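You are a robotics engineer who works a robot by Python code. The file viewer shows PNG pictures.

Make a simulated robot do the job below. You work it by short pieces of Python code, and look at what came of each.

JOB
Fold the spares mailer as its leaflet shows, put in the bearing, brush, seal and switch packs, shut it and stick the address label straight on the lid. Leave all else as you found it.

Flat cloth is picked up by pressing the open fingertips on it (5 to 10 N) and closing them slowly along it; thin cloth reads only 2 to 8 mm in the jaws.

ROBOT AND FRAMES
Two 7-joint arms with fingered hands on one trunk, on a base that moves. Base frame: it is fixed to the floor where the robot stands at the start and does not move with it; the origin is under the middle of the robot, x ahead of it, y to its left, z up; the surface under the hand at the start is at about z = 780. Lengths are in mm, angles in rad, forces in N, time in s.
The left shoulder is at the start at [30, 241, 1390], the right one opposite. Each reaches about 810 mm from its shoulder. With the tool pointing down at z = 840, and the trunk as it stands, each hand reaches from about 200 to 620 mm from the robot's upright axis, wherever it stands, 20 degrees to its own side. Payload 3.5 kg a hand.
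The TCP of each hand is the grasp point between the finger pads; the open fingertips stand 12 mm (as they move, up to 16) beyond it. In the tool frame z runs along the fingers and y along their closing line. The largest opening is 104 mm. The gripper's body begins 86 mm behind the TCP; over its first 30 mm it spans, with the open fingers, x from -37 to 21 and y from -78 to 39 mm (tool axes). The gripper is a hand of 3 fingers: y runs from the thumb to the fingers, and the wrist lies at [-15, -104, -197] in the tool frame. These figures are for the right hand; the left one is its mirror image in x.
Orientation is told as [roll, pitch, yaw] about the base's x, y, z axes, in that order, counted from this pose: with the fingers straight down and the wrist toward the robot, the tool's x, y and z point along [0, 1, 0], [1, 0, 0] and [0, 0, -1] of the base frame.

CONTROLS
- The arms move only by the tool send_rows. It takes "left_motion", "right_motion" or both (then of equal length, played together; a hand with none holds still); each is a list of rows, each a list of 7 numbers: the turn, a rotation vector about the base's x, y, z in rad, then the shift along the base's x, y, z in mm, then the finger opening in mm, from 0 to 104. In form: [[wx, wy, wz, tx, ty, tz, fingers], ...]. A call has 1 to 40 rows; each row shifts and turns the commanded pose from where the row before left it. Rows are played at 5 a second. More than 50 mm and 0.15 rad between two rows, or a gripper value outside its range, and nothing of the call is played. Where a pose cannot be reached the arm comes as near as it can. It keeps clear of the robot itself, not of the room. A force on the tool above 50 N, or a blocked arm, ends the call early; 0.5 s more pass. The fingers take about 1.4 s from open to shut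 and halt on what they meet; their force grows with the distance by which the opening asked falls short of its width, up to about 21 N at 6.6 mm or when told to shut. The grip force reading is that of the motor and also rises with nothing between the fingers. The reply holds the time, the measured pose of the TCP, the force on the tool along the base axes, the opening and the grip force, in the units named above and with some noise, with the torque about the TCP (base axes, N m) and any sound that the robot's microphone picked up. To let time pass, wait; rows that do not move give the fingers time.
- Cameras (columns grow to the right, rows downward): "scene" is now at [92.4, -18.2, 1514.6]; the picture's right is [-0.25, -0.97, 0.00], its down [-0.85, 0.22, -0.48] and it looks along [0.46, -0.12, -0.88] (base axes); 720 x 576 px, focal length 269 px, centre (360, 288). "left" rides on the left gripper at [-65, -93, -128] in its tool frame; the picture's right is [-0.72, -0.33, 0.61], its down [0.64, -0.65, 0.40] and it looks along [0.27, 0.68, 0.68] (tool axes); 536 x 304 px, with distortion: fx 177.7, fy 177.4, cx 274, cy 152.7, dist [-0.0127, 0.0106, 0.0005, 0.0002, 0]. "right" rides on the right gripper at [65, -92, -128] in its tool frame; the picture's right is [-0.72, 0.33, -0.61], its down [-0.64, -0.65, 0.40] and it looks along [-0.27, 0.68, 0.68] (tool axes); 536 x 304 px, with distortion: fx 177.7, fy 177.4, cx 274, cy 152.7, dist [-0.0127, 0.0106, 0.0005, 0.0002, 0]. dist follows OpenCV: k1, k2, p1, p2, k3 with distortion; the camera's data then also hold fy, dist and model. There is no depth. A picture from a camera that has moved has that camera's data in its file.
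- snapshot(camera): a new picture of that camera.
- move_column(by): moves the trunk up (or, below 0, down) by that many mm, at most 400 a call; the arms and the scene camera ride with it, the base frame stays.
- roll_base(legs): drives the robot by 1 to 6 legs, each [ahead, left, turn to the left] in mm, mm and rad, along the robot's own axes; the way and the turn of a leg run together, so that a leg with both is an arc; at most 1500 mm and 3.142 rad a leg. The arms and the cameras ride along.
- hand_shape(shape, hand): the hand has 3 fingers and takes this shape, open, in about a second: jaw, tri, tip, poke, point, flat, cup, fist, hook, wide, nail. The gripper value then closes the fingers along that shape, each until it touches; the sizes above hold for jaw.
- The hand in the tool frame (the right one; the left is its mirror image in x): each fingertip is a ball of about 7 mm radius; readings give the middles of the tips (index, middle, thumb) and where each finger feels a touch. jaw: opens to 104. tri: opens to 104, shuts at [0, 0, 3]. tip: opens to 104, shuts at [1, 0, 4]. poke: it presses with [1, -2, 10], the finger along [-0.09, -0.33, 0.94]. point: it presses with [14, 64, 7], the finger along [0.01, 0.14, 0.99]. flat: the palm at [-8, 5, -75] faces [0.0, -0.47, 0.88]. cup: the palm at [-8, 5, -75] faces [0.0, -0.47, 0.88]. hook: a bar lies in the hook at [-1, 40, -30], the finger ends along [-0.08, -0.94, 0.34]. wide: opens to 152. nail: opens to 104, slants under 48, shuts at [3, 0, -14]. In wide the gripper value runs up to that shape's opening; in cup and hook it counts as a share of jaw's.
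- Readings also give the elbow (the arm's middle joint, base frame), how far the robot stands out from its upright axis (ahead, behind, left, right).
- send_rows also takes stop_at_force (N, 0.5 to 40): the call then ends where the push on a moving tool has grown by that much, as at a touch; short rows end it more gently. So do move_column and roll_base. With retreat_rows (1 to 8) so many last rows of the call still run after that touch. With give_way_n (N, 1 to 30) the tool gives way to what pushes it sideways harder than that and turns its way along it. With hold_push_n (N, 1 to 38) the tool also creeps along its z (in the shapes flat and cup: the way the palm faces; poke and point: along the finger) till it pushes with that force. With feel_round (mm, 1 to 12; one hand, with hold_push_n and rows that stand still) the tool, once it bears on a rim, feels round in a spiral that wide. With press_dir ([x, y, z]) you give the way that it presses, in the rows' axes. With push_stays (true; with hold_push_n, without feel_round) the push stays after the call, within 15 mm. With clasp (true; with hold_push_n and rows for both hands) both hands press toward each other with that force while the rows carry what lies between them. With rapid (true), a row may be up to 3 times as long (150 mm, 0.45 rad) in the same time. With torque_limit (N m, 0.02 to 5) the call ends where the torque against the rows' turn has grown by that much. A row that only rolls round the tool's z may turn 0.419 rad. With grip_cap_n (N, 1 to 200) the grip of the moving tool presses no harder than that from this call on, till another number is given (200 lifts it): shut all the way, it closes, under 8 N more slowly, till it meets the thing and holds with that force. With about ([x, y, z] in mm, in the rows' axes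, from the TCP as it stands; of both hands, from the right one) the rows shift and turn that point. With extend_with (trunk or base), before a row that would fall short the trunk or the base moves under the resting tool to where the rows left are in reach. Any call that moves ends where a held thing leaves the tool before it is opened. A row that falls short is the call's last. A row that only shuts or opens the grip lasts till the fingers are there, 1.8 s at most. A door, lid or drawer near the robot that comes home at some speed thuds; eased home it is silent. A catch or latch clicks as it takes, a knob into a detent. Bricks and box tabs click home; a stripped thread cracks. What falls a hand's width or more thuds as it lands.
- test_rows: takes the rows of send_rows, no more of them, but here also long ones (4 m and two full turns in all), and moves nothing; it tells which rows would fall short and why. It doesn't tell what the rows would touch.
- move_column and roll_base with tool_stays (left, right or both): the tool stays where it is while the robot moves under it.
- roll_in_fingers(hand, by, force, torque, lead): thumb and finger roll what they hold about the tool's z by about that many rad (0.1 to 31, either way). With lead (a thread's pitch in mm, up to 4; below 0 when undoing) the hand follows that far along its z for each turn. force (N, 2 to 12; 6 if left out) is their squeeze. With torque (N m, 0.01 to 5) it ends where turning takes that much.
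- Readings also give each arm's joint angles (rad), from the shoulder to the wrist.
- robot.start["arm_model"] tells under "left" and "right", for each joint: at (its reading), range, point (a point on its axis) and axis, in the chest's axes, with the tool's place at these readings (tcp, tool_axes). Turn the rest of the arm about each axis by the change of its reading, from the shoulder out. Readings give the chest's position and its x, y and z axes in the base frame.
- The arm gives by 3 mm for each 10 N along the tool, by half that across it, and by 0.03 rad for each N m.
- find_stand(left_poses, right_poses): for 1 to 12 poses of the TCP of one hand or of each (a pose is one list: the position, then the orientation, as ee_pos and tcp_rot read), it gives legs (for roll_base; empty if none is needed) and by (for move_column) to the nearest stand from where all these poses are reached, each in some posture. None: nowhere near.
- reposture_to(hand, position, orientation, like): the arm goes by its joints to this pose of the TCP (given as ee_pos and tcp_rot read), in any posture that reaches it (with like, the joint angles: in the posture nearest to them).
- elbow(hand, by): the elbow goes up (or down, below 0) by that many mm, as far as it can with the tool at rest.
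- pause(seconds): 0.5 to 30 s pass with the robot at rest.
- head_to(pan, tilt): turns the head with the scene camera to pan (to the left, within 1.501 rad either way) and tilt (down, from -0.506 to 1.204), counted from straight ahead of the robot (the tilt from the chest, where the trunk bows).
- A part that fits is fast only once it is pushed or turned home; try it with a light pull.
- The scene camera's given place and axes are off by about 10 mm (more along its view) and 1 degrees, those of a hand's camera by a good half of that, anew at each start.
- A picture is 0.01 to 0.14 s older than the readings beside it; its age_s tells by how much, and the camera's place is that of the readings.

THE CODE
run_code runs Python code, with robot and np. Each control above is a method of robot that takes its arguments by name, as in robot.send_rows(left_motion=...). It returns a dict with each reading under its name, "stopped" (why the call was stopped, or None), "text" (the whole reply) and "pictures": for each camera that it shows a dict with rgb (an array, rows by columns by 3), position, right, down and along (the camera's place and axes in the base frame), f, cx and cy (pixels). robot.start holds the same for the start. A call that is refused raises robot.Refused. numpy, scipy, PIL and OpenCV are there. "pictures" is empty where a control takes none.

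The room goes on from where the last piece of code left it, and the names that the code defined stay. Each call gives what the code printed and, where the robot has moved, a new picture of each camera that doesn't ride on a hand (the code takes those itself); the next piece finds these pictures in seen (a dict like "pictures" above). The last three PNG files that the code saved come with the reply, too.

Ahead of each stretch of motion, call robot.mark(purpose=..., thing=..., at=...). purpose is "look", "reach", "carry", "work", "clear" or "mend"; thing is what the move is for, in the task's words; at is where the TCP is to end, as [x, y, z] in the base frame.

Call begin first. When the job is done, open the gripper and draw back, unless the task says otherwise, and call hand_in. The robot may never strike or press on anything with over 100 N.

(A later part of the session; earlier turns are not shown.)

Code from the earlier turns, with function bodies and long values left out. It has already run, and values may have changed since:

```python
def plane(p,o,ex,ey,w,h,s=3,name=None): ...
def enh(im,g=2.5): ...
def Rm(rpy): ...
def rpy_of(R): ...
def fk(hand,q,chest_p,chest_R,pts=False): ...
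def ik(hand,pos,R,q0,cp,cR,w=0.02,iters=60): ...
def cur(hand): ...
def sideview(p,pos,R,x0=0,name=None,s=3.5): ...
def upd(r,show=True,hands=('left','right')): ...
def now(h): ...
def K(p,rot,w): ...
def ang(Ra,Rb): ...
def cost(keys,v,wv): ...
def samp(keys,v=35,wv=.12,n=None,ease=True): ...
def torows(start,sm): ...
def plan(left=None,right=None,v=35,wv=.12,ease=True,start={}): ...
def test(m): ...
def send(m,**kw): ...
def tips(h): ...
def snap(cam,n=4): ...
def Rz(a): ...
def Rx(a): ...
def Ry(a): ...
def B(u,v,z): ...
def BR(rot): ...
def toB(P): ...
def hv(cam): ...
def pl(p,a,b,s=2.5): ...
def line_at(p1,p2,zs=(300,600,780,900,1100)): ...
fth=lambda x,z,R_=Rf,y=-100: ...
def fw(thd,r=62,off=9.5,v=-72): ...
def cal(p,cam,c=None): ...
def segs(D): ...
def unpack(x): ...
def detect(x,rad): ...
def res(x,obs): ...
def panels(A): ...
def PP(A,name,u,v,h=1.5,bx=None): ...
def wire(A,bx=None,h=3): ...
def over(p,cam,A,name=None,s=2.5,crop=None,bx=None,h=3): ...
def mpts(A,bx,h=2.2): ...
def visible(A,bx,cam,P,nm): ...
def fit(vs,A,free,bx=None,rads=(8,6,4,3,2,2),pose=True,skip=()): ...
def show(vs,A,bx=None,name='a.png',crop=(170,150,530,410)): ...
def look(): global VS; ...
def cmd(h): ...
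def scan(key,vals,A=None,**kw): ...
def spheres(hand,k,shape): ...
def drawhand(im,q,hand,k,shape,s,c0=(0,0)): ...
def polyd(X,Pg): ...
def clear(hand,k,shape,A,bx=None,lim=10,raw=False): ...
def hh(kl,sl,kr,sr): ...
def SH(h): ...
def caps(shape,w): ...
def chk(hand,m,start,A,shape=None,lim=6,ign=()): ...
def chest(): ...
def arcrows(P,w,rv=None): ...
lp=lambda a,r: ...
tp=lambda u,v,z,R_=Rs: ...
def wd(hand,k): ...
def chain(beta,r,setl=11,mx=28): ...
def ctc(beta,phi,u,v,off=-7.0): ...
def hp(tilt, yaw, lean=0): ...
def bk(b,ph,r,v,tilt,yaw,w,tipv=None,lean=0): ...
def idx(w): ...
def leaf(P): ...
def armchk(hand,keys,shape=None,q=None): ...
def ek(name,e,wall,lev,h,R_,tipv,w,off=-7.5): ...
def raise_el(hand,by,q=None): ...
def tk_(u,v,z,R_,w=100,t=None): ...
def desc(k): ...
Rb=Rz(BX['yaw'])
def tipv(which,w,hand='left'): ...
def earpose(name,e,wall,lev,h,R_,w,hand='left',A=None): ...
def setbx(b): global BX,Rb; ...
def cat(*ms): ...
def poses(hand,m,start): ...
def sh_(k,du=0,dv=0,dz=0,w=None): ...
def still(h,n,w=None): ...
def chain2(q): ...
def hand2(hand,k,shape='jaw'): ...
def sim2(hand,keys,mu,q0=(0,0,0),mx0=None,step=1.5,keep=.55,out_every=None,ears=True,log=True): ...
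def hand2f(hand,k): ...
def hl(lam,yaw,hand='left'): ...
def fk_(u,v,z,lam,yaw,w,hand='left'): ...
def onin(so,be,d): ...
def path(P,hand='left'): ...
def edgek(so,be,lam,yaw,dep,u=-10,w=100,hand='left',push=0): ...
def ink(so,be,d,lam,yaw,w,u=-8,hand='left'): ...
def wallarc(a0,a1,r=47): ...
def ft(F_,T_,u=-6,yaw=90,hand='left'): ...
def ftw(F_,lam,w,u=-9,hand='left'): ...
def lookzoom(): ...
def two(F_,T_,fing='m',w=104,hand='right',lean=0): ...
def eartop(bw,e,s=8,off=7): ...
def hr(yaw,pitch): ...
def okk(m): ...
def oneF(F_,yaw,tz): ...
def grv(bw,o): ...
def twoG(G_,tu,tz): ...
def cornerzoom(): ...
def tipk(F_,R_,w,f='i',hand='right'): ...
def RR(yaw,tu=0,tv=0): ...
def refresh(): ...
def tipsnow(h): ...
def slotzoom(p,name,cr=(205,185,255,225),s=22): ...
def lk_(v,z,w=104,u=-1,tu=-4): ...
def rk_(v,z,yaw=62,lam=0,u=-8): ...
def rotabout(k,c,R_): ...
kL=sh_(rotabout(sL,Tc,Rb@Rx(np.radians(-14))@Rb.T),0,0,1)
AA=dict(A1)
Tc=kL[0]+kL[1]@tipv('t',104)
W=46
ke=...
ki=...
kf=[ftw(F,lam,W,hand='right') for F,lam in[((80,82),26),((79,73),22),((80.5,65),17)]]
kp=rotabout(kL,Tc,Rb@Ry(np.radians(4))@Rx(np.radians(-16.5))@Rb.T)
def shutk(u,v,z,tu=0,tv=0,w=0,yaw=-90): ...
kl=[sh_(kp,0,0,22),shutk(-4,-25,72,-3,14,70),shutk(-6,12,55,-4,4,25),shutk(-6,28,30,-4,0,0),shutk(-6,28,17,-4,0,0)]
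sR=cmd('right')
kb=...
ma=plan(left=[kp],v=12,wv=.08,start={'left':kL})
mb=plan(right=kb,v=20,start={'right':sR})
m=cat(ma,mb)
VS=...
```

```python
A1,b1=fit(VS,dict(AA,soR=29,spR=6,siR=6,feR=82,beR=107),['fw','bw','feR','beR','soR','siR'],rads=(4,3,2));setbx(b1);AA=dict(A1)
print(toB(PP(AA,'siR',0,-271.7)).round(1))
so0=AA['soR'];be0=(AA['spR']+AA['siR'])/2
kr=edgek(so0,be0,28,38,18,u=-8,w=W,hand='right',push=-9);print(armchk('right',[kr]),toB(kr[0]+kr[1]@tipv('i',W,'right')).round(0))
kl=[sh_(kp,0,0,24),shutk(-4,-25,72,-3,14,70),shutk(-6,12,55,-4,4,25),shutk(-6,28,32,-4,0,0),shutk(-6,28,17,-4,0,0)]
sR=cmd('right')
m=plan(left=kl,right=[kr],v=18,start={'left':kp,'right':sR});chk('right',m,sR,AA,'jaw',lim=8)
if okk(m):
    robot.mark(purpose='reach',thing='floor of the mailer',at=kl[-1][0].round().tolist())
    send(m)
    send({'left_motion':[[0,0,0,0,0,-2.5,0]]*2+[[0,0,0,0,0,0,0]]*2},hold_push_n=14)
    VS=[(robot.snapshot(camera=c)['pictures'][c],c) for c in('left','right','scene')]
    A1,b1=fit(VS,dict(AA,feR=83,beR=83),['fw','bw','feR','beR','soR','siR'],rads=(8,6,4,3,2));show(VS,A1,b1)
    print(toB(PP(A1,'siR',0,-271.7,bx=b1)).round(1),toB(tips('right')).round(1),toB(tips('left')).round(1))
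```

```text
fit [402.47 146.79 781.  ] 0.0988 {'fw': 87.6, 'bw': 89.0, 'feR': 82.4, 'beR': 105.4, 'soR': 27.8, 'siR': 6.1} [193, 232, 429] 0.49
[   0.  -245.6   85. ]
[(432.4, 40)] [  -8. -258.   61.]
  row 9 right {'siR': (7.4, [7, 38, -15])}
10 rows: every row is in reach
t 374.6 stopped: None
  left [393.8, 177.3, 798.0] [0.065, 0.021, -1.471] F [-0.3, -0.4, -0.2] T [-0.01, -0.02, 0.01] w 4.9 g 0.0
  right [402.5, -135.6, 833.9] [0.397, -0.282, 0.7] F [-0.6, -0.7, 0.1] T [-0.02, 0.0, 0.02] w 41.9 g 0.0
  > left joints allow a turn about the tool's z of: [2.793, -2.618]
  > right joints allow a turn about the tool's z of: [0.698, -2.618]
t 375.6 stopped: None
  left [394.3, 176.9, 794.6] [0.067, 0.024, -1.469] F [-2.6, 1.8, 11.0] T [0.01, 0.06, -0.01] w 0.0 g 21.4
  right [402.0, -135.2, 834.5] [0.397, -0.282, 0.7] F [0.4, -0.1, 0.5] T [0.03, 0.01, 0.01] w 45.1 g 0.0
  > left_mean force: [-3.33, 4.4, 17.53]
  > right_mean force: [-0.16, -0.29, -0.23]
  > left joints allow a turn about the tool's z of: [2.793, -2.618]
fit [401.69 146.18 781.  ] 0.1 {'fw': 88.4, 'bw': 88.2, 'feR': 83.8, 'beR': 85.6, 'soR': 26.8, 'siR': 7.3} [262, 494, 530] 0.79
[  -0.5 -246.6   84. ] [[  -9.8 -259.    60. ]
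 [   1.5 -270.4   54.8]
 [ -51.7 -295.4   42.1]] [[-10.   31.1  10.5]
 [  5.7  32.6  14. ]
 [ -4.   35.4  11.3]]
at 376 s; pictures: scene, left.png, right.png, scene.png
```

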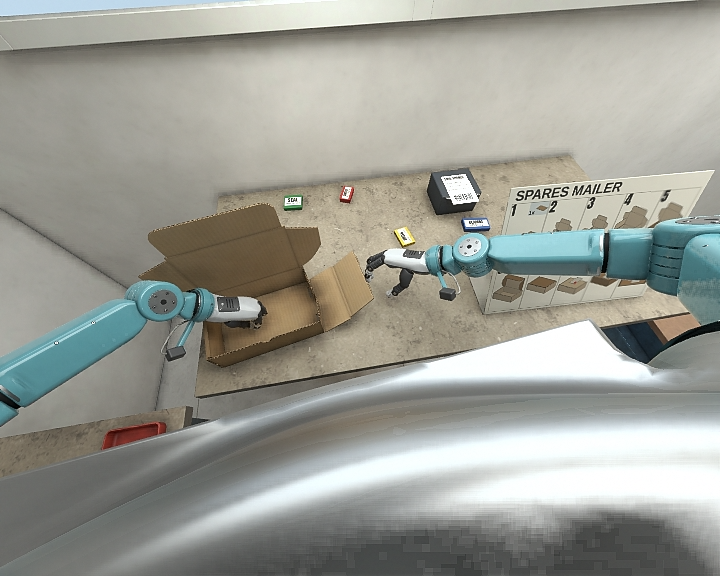

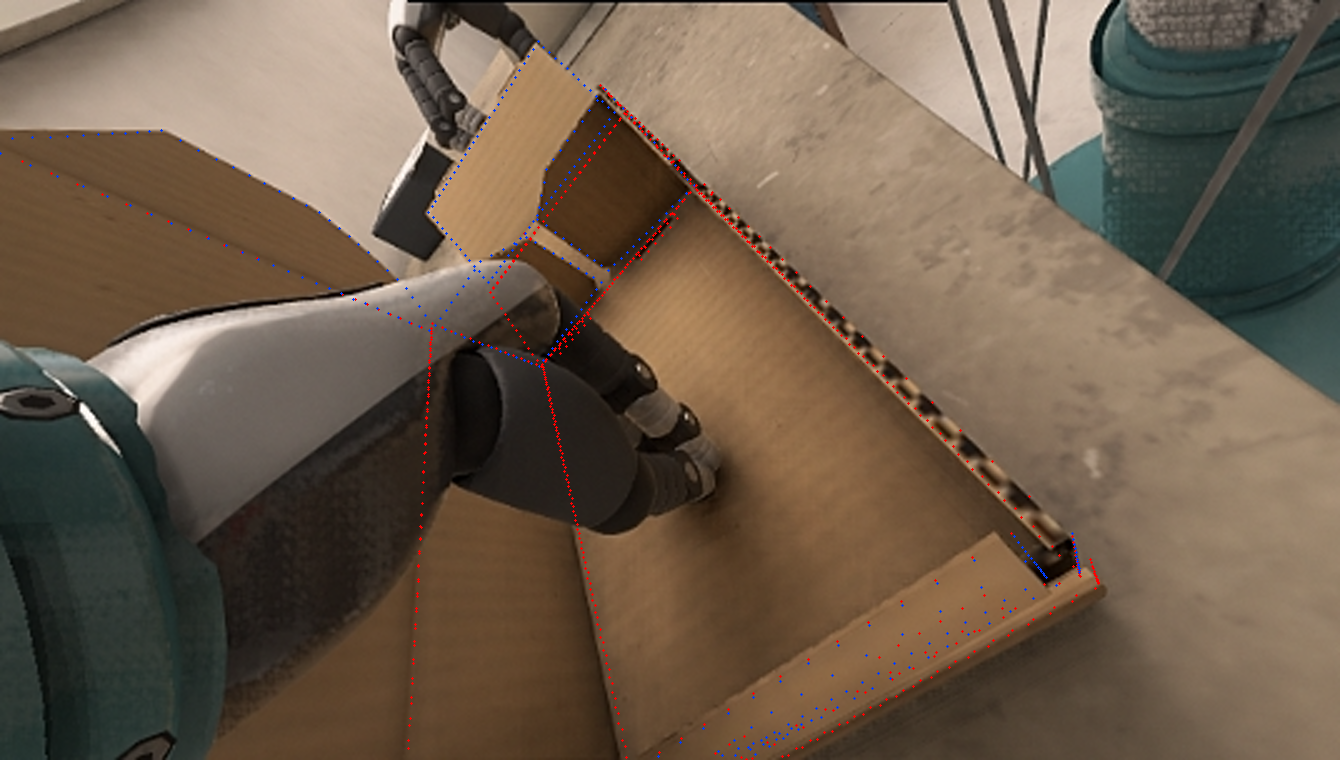

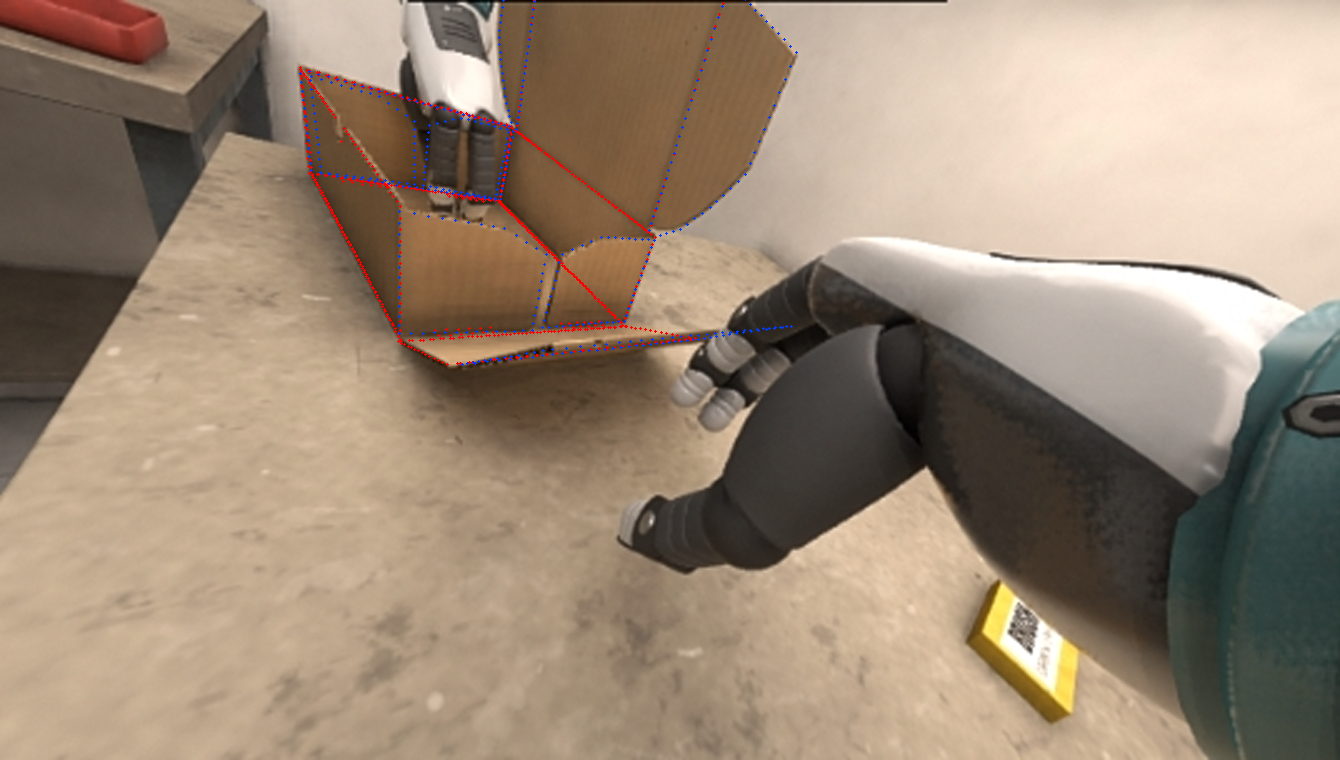

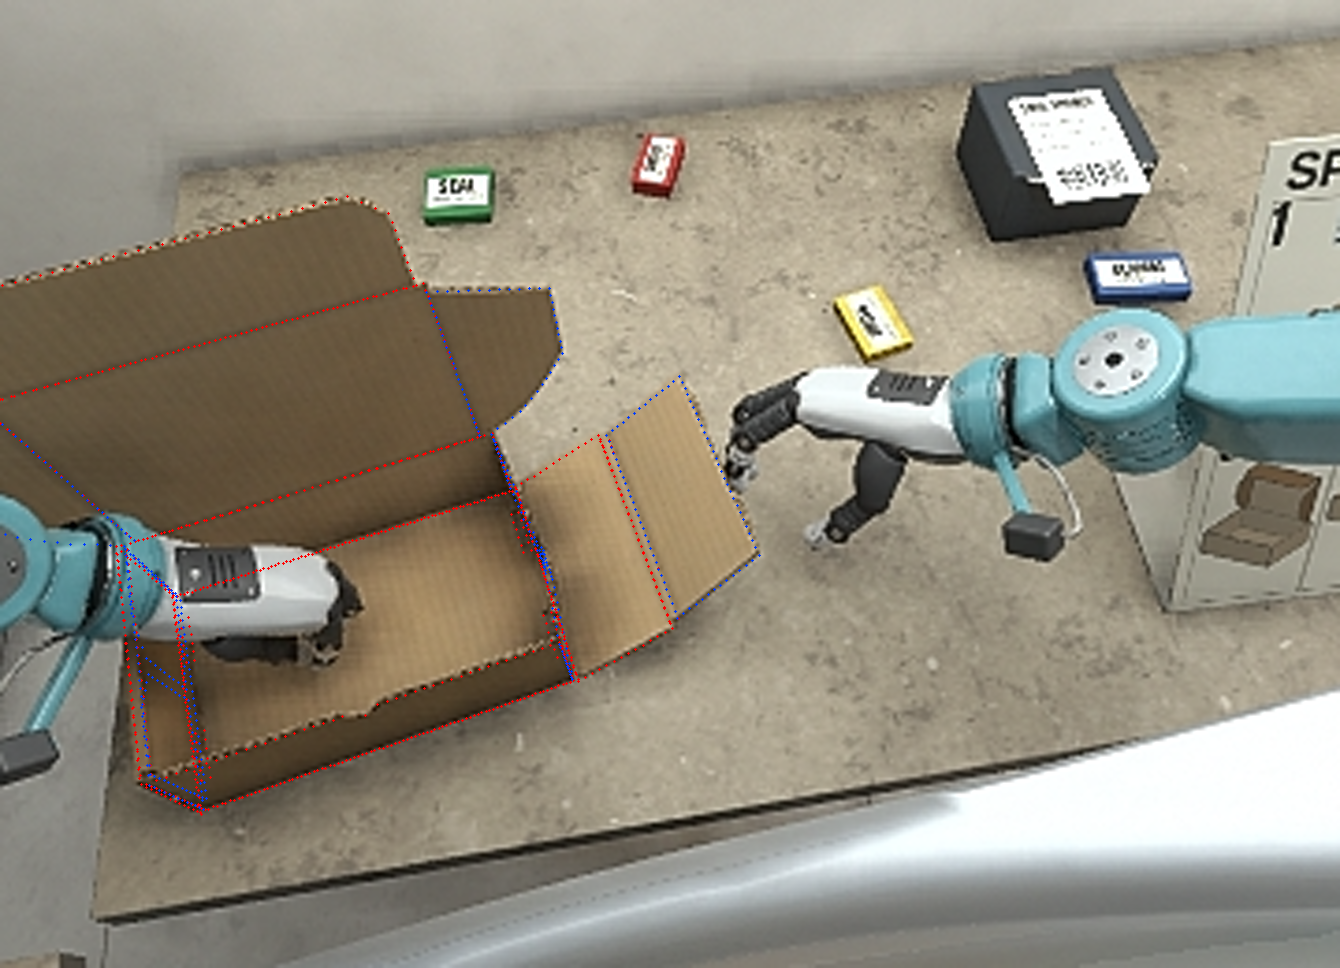

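```python
setbx(dict(c=np.array([402.2,146.5,781.]),yaw=0.0995));AA=dict(A1,fw=87.6,bw=88.8)
sR=cmd('right')
ke=[edgek(so,be,lam,yaw,dep,u=-8,w=W,hand='right') for so,be,lam,yaw,dep in[(28,7,31,41,20),(38,11,37,50,24),(49,16,42,62,28)]]
ki=[ink(so,be,d,lam,yaw,W,hand='right') for so,be,d,lam,yaw in[(58,20,42,44,74),(70,27,40,40,84),(79,35,38,36,90),(83,45,36,32,90)]]
kf=[ftw(F,lam,W,hand='right') for F,lam in[((81,83),28),((78.5,73),25),((77,64),22)]]
kc=[ft(F,T,hand='right') for F,T in[((73,48),(131,38)),((82,36),(130.5,33)),((94,29),(130,30)),((107,27),(129,29))]]
print(armchk('right',ke+ki+kf+kc),[round(k[2]) for k in kc],[hh(now('left'),'jaw',k,'jaw') for k in kf+kc])
for mu in(.6,1.):
    print(mu);sim2('right',[sR]+ke+ki+kf+kc,mu,q0=(27,6.5,6.5),mx0=(53,18,18))
m=plan(right=ke+ki+kf,v=16,wv=.1,start={'right':sR});okk(m)
for k in kf+kc: print({n:x for n,x in clear('right',k,'jaw',dict(AA,soR=88,spR=60,siR=60),lim=12).items() if n[:2] not in('so','sp','si')})
```

```text
[(442.6, 37), (457.5, 41), (479.6, 50), (500.9, 54), (504.8, 76), (510.9, 95), (511.0, 104), (508.6, 112), (509.1, 115), (509.2, 118), (505.4, 130), (506.3, 136), (507.1, 142), (506.8, 146)] [44, 34, 21, 7] [51.5, 48.1, 45.3, 31.3, 31.9, 36.3, 42.7]
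0.6
1 ([26, 9, 9], [242.0, 88.0], [(71, 0.0)])
2 ([35, 14, 14], [216.0, 113.0], [(71, 0.2)])
3 ([48, 23, 20], [171.0, 134.0], [(41, 0.5)])
4 ([56, 23, 20], [151.0, 139.0], [(43, 0.5)])
5 ([67, 32, 27], [106.0, 133.0], [(41, 0.7)])
6 ([72, 43, 38], [78.0, 110.0], [(77, 0.0), (47, 0.8)])
7 ([77, 50, 46], [63.0, 88.0], [(63, 1.2), (44, 1.1)])
8 ([84, 54, 48], [53.0, 72.0], [(55, 1.1), (43, 1.2)])
9 ([84, 61, 53], [55.0, 57.0], [(48, 0.9), (44, 1.3)])
10 ([83, 65, 58], [60.0, 46.0], [(42, 1.3), (49, 1.3)])
11 ([86, 71, 64], [66.0, 31.0], [(38, 2.0), (55, 1.2)])
12 ([86, 79, 71], [80.0, 18.0], [(33, 3.0), (56, 1.4)])
13 ([86, 83, 82], [96.0, 10.0], [(30, 6.1), (54, 1.7)])
14 ([86, 86, 93], [113.0, 5.0], [(29, 6.7), (50, 2.0)])
1.0
1 ([26, 9, 10], [242.0, 88.0], [(71, 0.0)])
2 ([35, 14, 14], [216.0, 113.0], [(71, 0.2)])
3 ([47, 24, 22], [170.0, 132.0], [(42, 0.6)])
4 ([57, 23, 20], [151.0, 140.0], [(43, 0.4)])
5 ([69, 30, 26], [106.0, 135.0], [(41, 0.7)])
6 ([79, 38, 32], [71.0, 116.0], [(38, 0.8)])
7 ([83, 49, 41], [55.0, 89.0], [(36, 1.1)])
8 ([89, 54, 44], [47.0, 70.0], [(36, 1.3)])
9 ([85, 62, 52], [55.0, 56.0], [(48, 0.1), (43, 1.2)])
10 ([84, 67, 57], [59.0, 46.0], [(42, 0.4), (47, 1.3)])
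11 ([87, 72, 63], [66.0, 30.0], [(38, 1.3), (54, 1.2)])
12 ([86, 80, 70], [80.0, 18.0], [(33, 2.3), (55, 1.4)])
13 ([86, 85, 79], [96.0, 10.0], [(30, 6.8), (54, 1.6)])
14 ([85, 84, 94], [113.0, 6.0], [(29, 9.3), (51, 2.0)])
16 rows: every row is in reach
{'feR': (1.0, [0, -31, 3]), 'beR': (5.2, [0, -31, 3])}
{'feR': (-0.2, [0, -31, 3]), 'beR': (4.2, [0, -31, 3])}
{'feR': (-0.5, [0, -31, 3]), 'beR': (3.9, [0, -31, 3])}
{'feR': (-1.4, [0, -30, 3]), 'beR': (-0.1, [0, -30, 3])}
{'feR': (-1.9, [0, -25, 3]), 'beR': (-0.7, [0, -25, 3])}
{'feR': (-2.4, [0, -19, 3]), 'beR': (-1.2, [0, -19, 3])}
{'feR': (-3.1, [0, -12, 3]), 'beR': (-2.0, [0, -12, 3])}
at 376 s; pictures: scene
```

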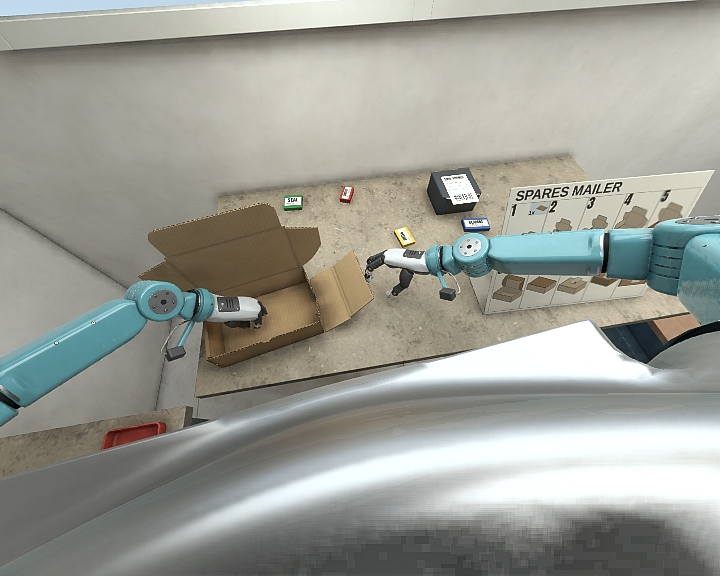

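```python
m=plan(right=ke+ki,v=15,wv=.1,start={'right':sR})
if okk(m):
    robot.mark(purpose='work',thing='right side wall of the mailer',at=ki[-1][0].round().tolist())
    send(m)
    VS=[(robot.snapshot(camera=c)['pictures'][c],c) for c in('left','right','scene')]
    A1,b1=fit(VS,dict(AA,feR=88,beR=88,soR=82,spR=48,siR=44),['fw','bw','feR','beR','soR','siR'],rads=(8,6,4,3,2));show(VS,A1,b1)
    print(toB(PP(A1,'siR',0,-271.7,bx=b1)).round(1),toB(tips('right')).round(1),toB(tips('left')).round(1))
```

```text
15 rows: every row is in reach
t 379.1 stopped: None
  left [394.3, 176.9, 794.7] [0.068, 0.021, -1.469] F [-1.4, 2.8, 11.3] T [0.03, 0.07, -0.02] w 0.0 g 20.9
  right [411.7, 27.7, 862.4] [-0.007, -0.563, 1.678] F [0.6, -2.2, 3.5] T [0.07, -0.04, -0.01] w 46.1 g 0.1
  > right_touch: [-, [-8.9, 26.2, 11.1], -]
  > right joints allow a turn about the tool's z of: [1.396, -1.92]
fit [402.47 145.25 781.  ] 0.1005 {'fw': 86.9, 'bw': 88.1, 'feR': 91.9, 'beR': 91.2, 'soR': 89.1, 'siR': 28.5} [299, 174, 354] 0.71
[  0.2 -49.7  97.4] [[  -7.6  -90.4   94.2]
 [   8.2  -93.    93.9]
 [  -2.2 -144.3   61.9]] [[-9.6 31.4 10.6]
 [ 6.1 32.9 14.1]
 [-3.7 35.7 11.4]]
at 379 s; pictures: scene, left.png, right.png, scene.png
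```

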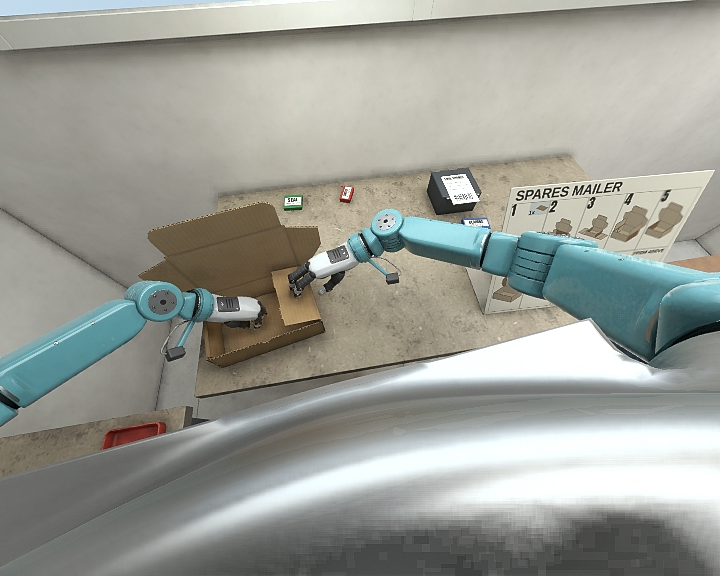

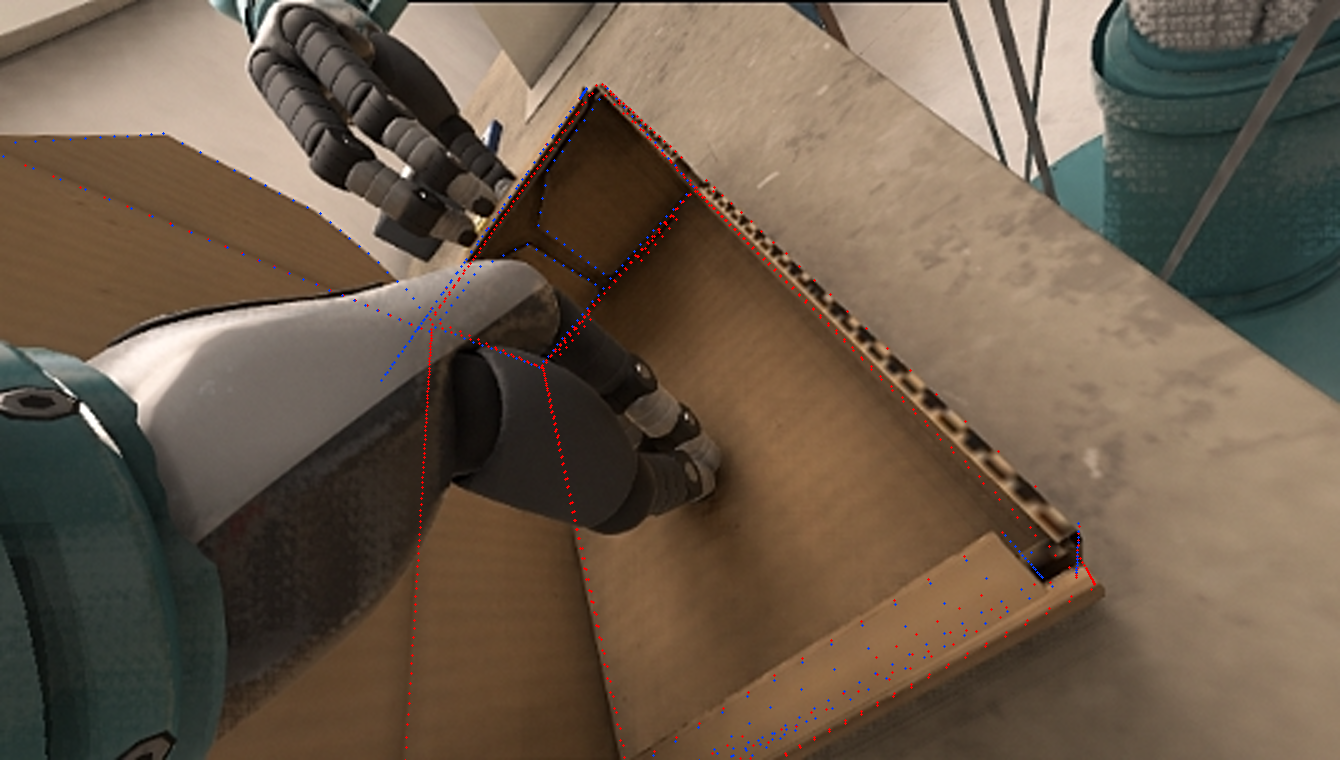

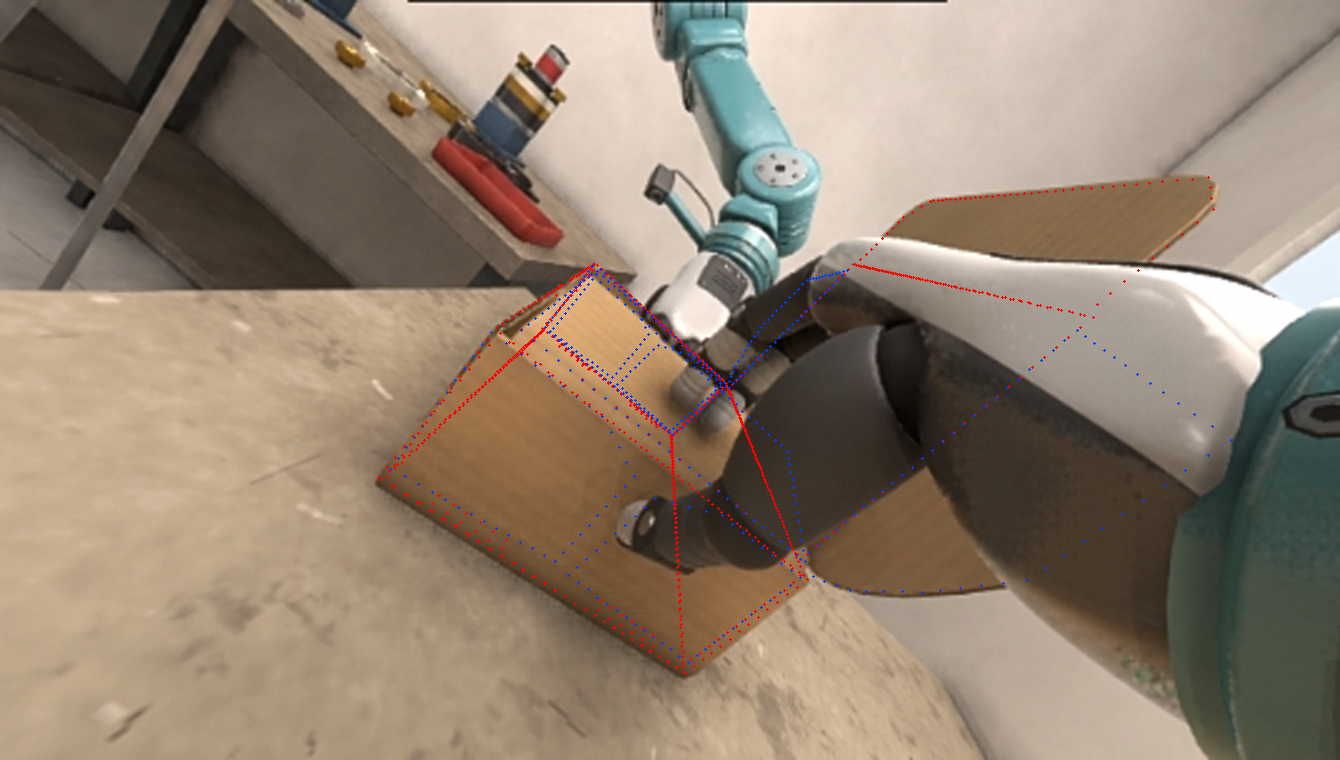

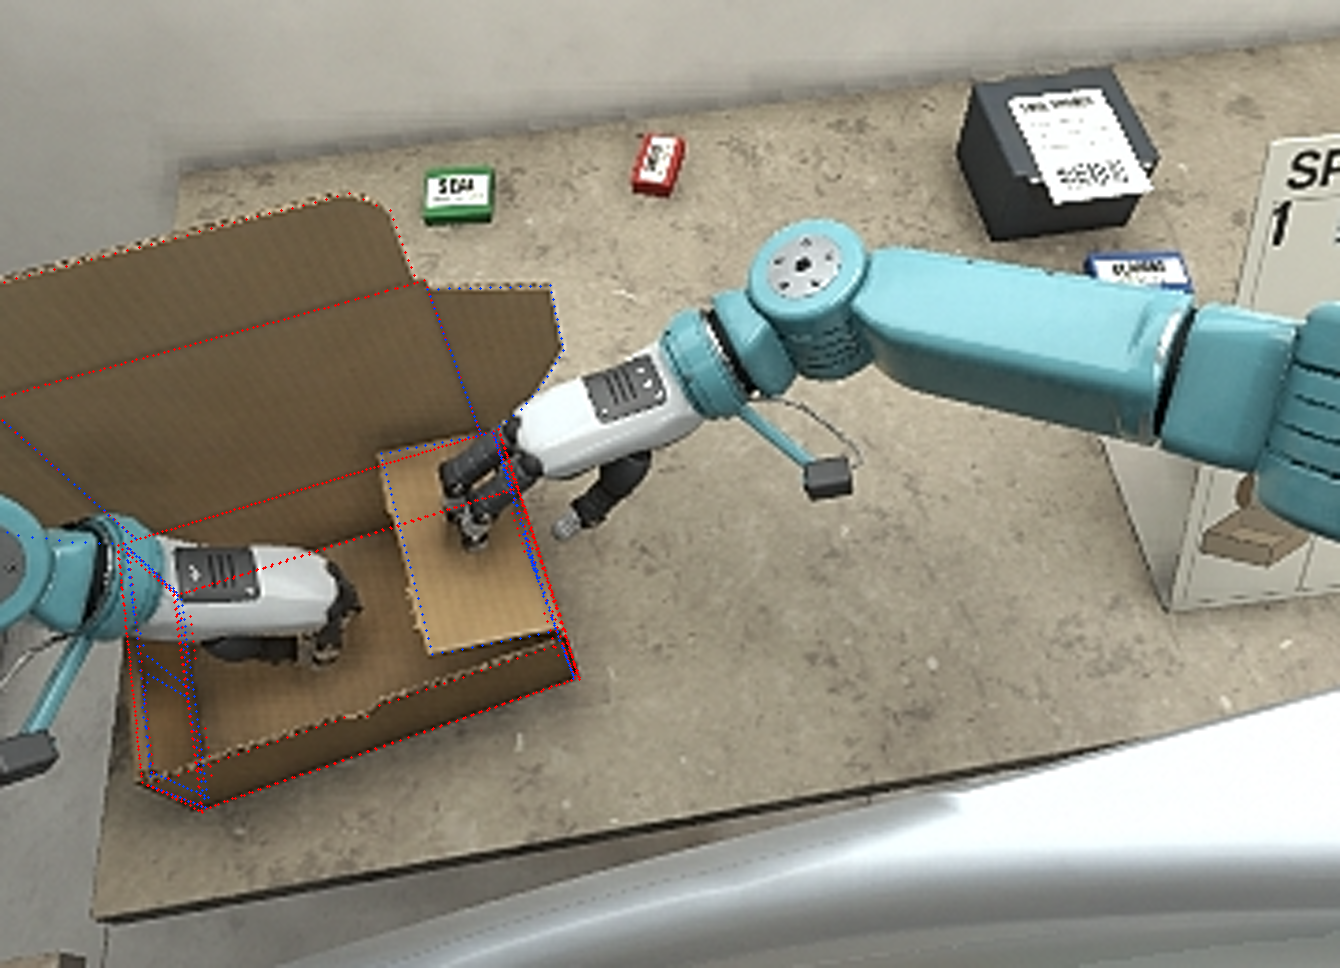

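```python
setbx(dict(c=np.array([402.3,146.0,781.]),yaw=0.1));AA=dict(A1)
sR=cmd('right')
kf=[ftw(F,lam,W,hand='right') for F,lam in[((81,85),29),((77,75),26),((75,65),23),((72.5,55),17)]]
m=plan(right=kf,v=9,wv=.08,start={'right':sR})
if okk(m):
    robot.mark(purpose='work',thing='right inner wall of the mailer',at=kf[-1][0].round().tolist())
    send(m)
    VS=[(robot.snapshot(camera=c)['pictures'][c],c) for c in('left','right','scene')]
    A1,b1=fit(VS,dict(AA,feR=89,beR=89,soR=87,spR=68,siR=60),['fw','bw','feR','beR','soR','siR'],rads=(8,6,4,3,2));show(VS,A1,b1)
    print(toB(PP(A1,'siR',0,-271.7,bx=b1)).round(1),toB(tips('right')).round(1),toB(tips('left')).round(1))
```

```text
6 rows: every row is in reach
t 380.8 stopped: None
  left [394.3, 176.9, 794.7] [0.068, 0.019, -1.469] F [-0.7, 1.7, 10.5] T [0.03, 0.01, -0.02] w 0.0 g 21.0
  right [409.5, 43.9, 831.7] [0.001, -0.298, 1.669] F [0.1, 0.7, 1.8] T [0.09, -0.02, -0.01] w 46.4 g 0.2
  > right_touch: [[5.2, 26.0, 7.8], [-13.0, 27.0, 9.1], -]
  > right joints allow a turn about the tool's z of: [0.349, -1.047]
fit [403.2  145.28 781.  ] 0.1026 {'fw': 86.5, 'bw': 88.6, 'feR': 81.9, 'beR': 159.5, 'soR': 88.7, 'siR': 61.2} [220, 288, 343] 0.68
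[  1.  -61.2  34.3] [[  -8.9  -73.    55.1]
 [   7.2  -72.7   56. ]
 [  -3.2 -131.7   38.4]] [[-9.7 31.9 10.6]
 [ 6.  33.4 14.1]
 [-3.7 36.2 11.4]]
at 381 s; pictures: scene, left.png, right.png, scene.png
```

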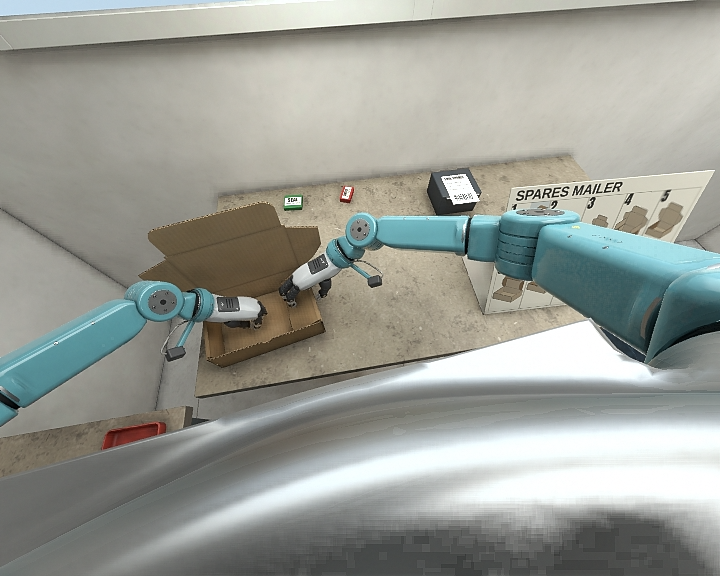

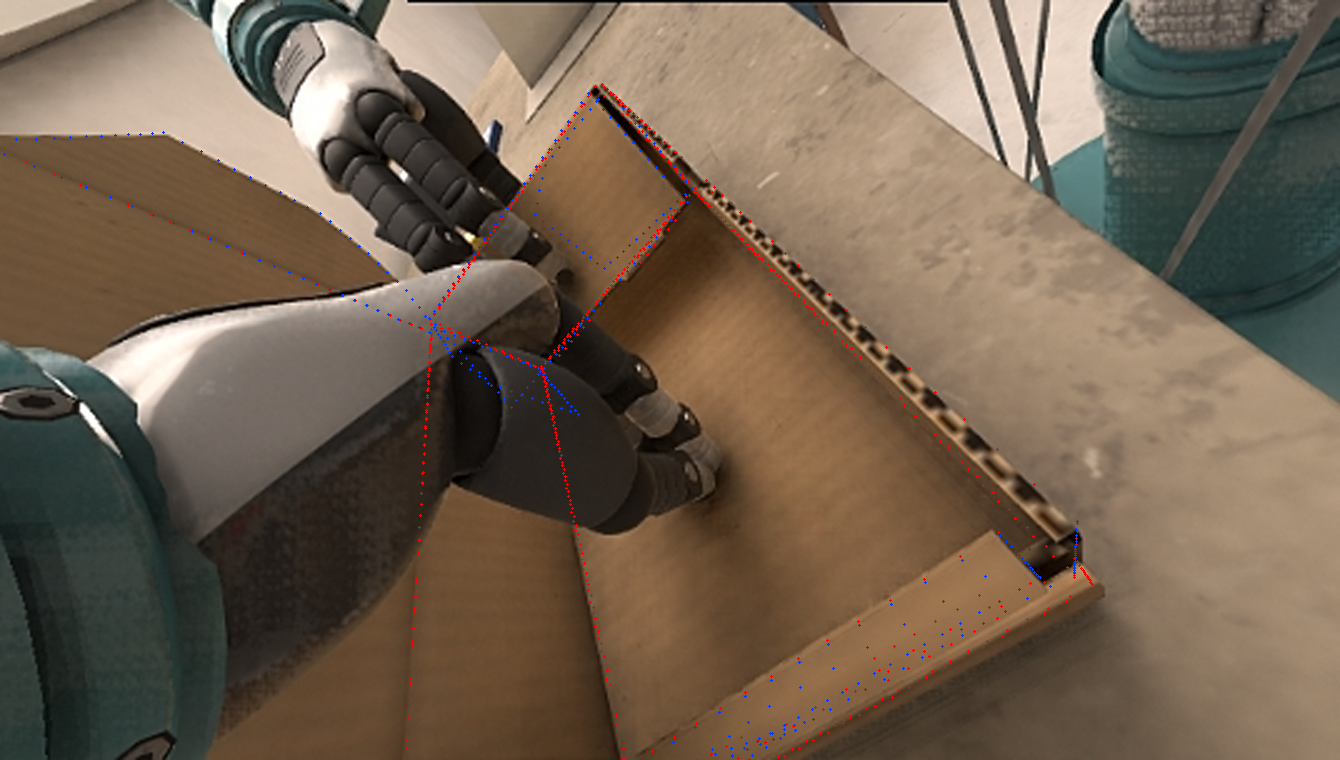

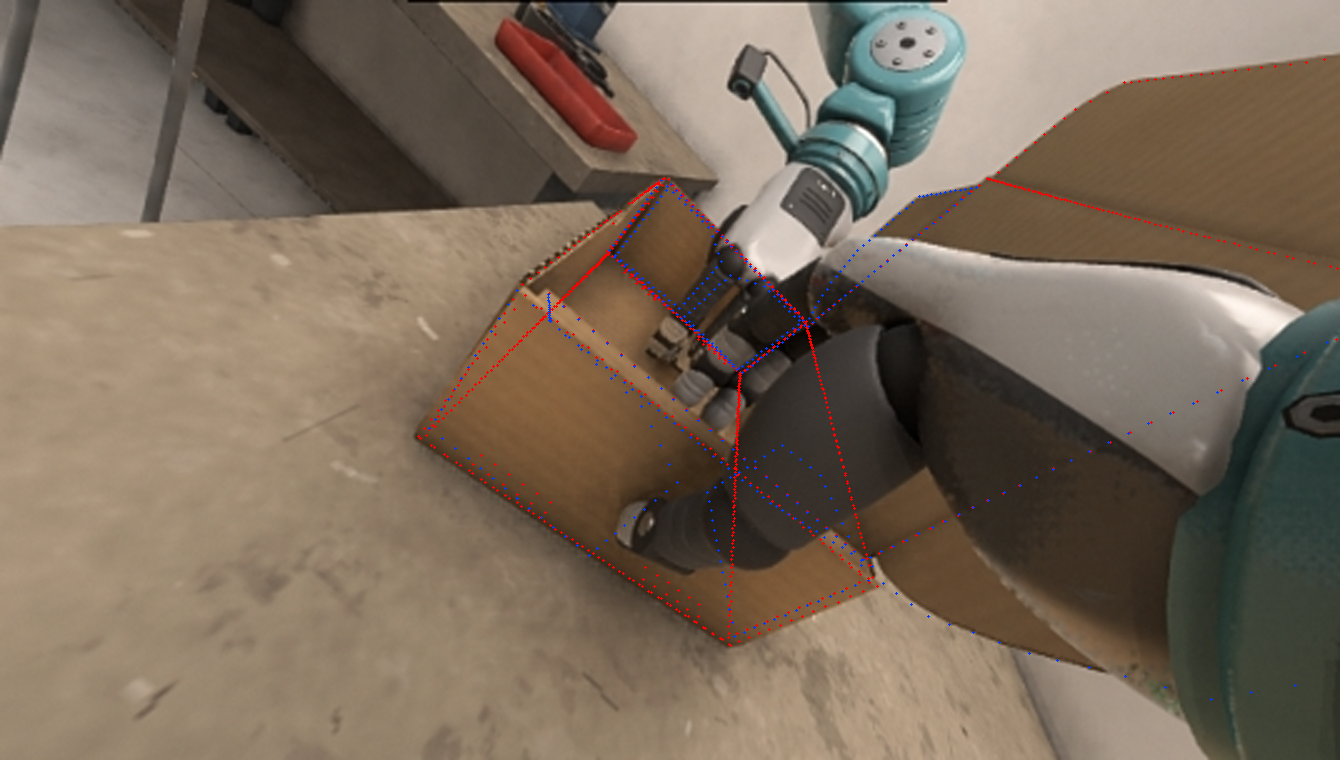

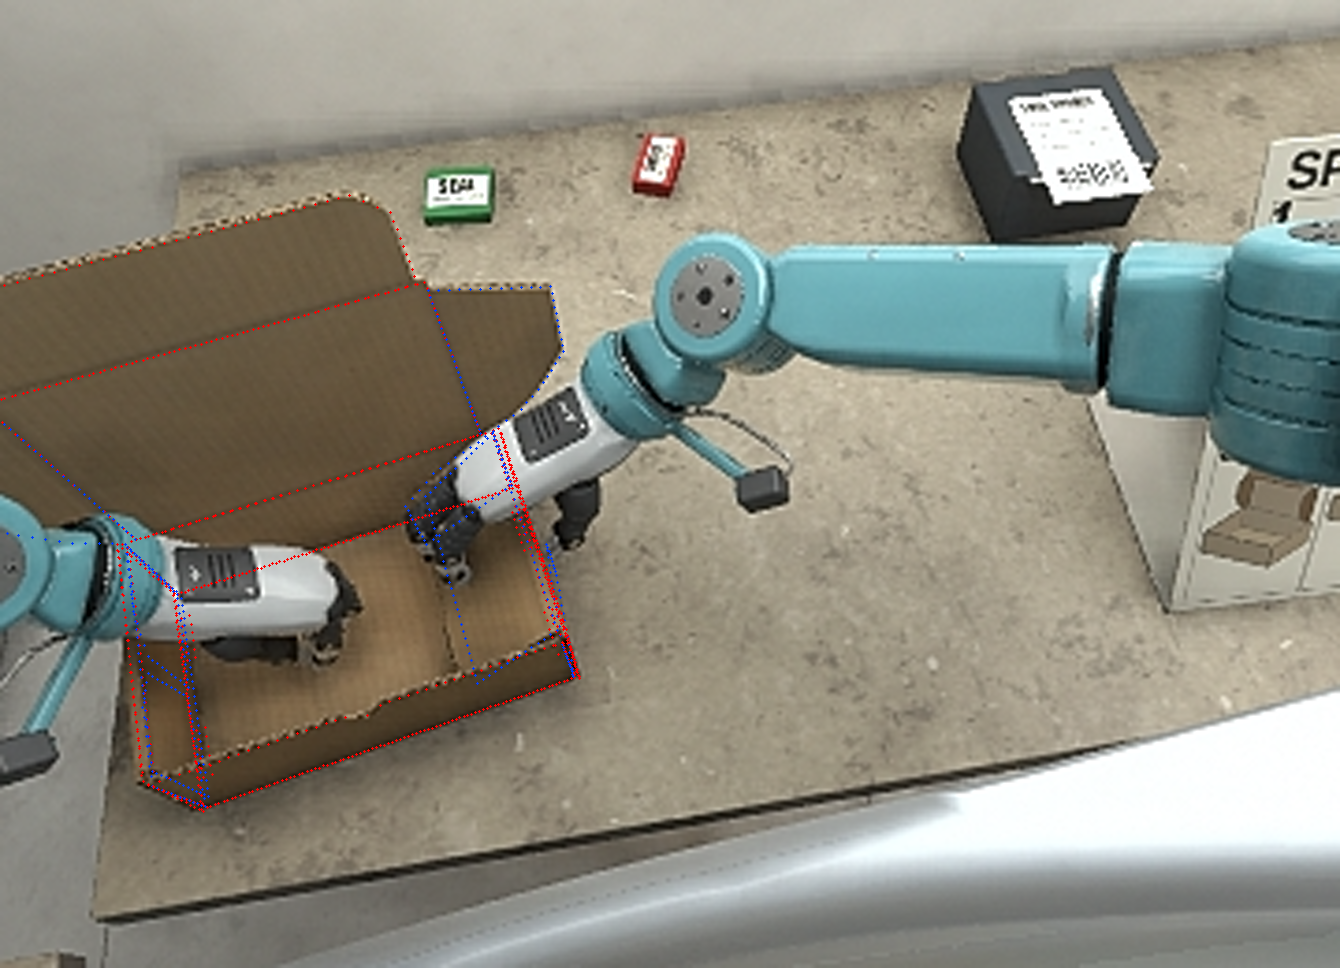

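```python
AA=dict(AA,feR=90,beR=90,fw=87.5,bw=88.6)
sR=cmd('right');sR=(sR[0],sR[1],W)
kc=[ftw((71,46),9,W,hand='right')]+[ft(F,T,u=-9,hand='right') for F,T in[((82,36),(129.5,33)),((94,29),(129.5,30)),((107,27),(128.5,29))]]
m=plan(right=kc,v=6,wv=.06,start={'right':sR})
print([round(r[6]) for r in m['right_motion']])
m=cat(m,still('right',3,0))
if okk(m):
    robot.mark(purpose='work',thing='right inner wall of the mailer',at=kc[-1][0].round().tolist())
    send(m)
    VS=[(robot.snapshot(camera=c)['pictures'][c],c) for c in('left','right','scene')]
    A1,b1=fit(VS,dict(AA,soR=89,spR=88,siR=88),['fw','bw','soR','siR'],rads=(6,4,3,2));show(VS,A1,b1)
    print(toB(tips('right')).round(1),toB(tips('left')).round(1))
```

```text
[46, 46, 46, 38, 30, 22, 11, 7]
11 rows: every row is in reach
t 383.1 stopped: stopped in row 8 (right hand): the held thing left the tool; the commanded pose is now the measured one
  left [394.9, 177.0, 795.6] [0.066, 0.022, -1.471] F [0.5, 0.0, 1.2] T [0.02, 0.03, -0.01] w 0.0 g 20.9
  right [409.8, 31.7, 812.9] [0.005, 0.078, 1.666] F [0.4, 0.9, 0.0] T [0.03, 0.01, -0.03] w 28.0 g 7.7
  > right_touch: [[5.7, 13.4, 6.8], [-10.8, 15.3, 5.9], [0.1, -12.1, 1.5]]
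  > right joints allow a turn about the tool's z of: [0.175, -0.873]
  > stopped in row 8 (right hand): the held thing left the tool; the commanded pose is now the measured one
fit [403.5  142.13 781.  ] 0.1029 {'fw': 86.7, 'bw': 88.4, 'soR': 90.8, 'siR': 454.4} [235, 280, 328] 0.6
[[  -9.6  -95.2   27.6]
 [   7.2  -95.3   28.1]
 [  -4.6 -133.2   30.9]] [[-9.  30.2 11.5]
 [ 6.6 33.4 15. ]
 [-3.1 36.2 12.3]]
at 383 s; pictures: scene, left.png, right.png, scene.png
```

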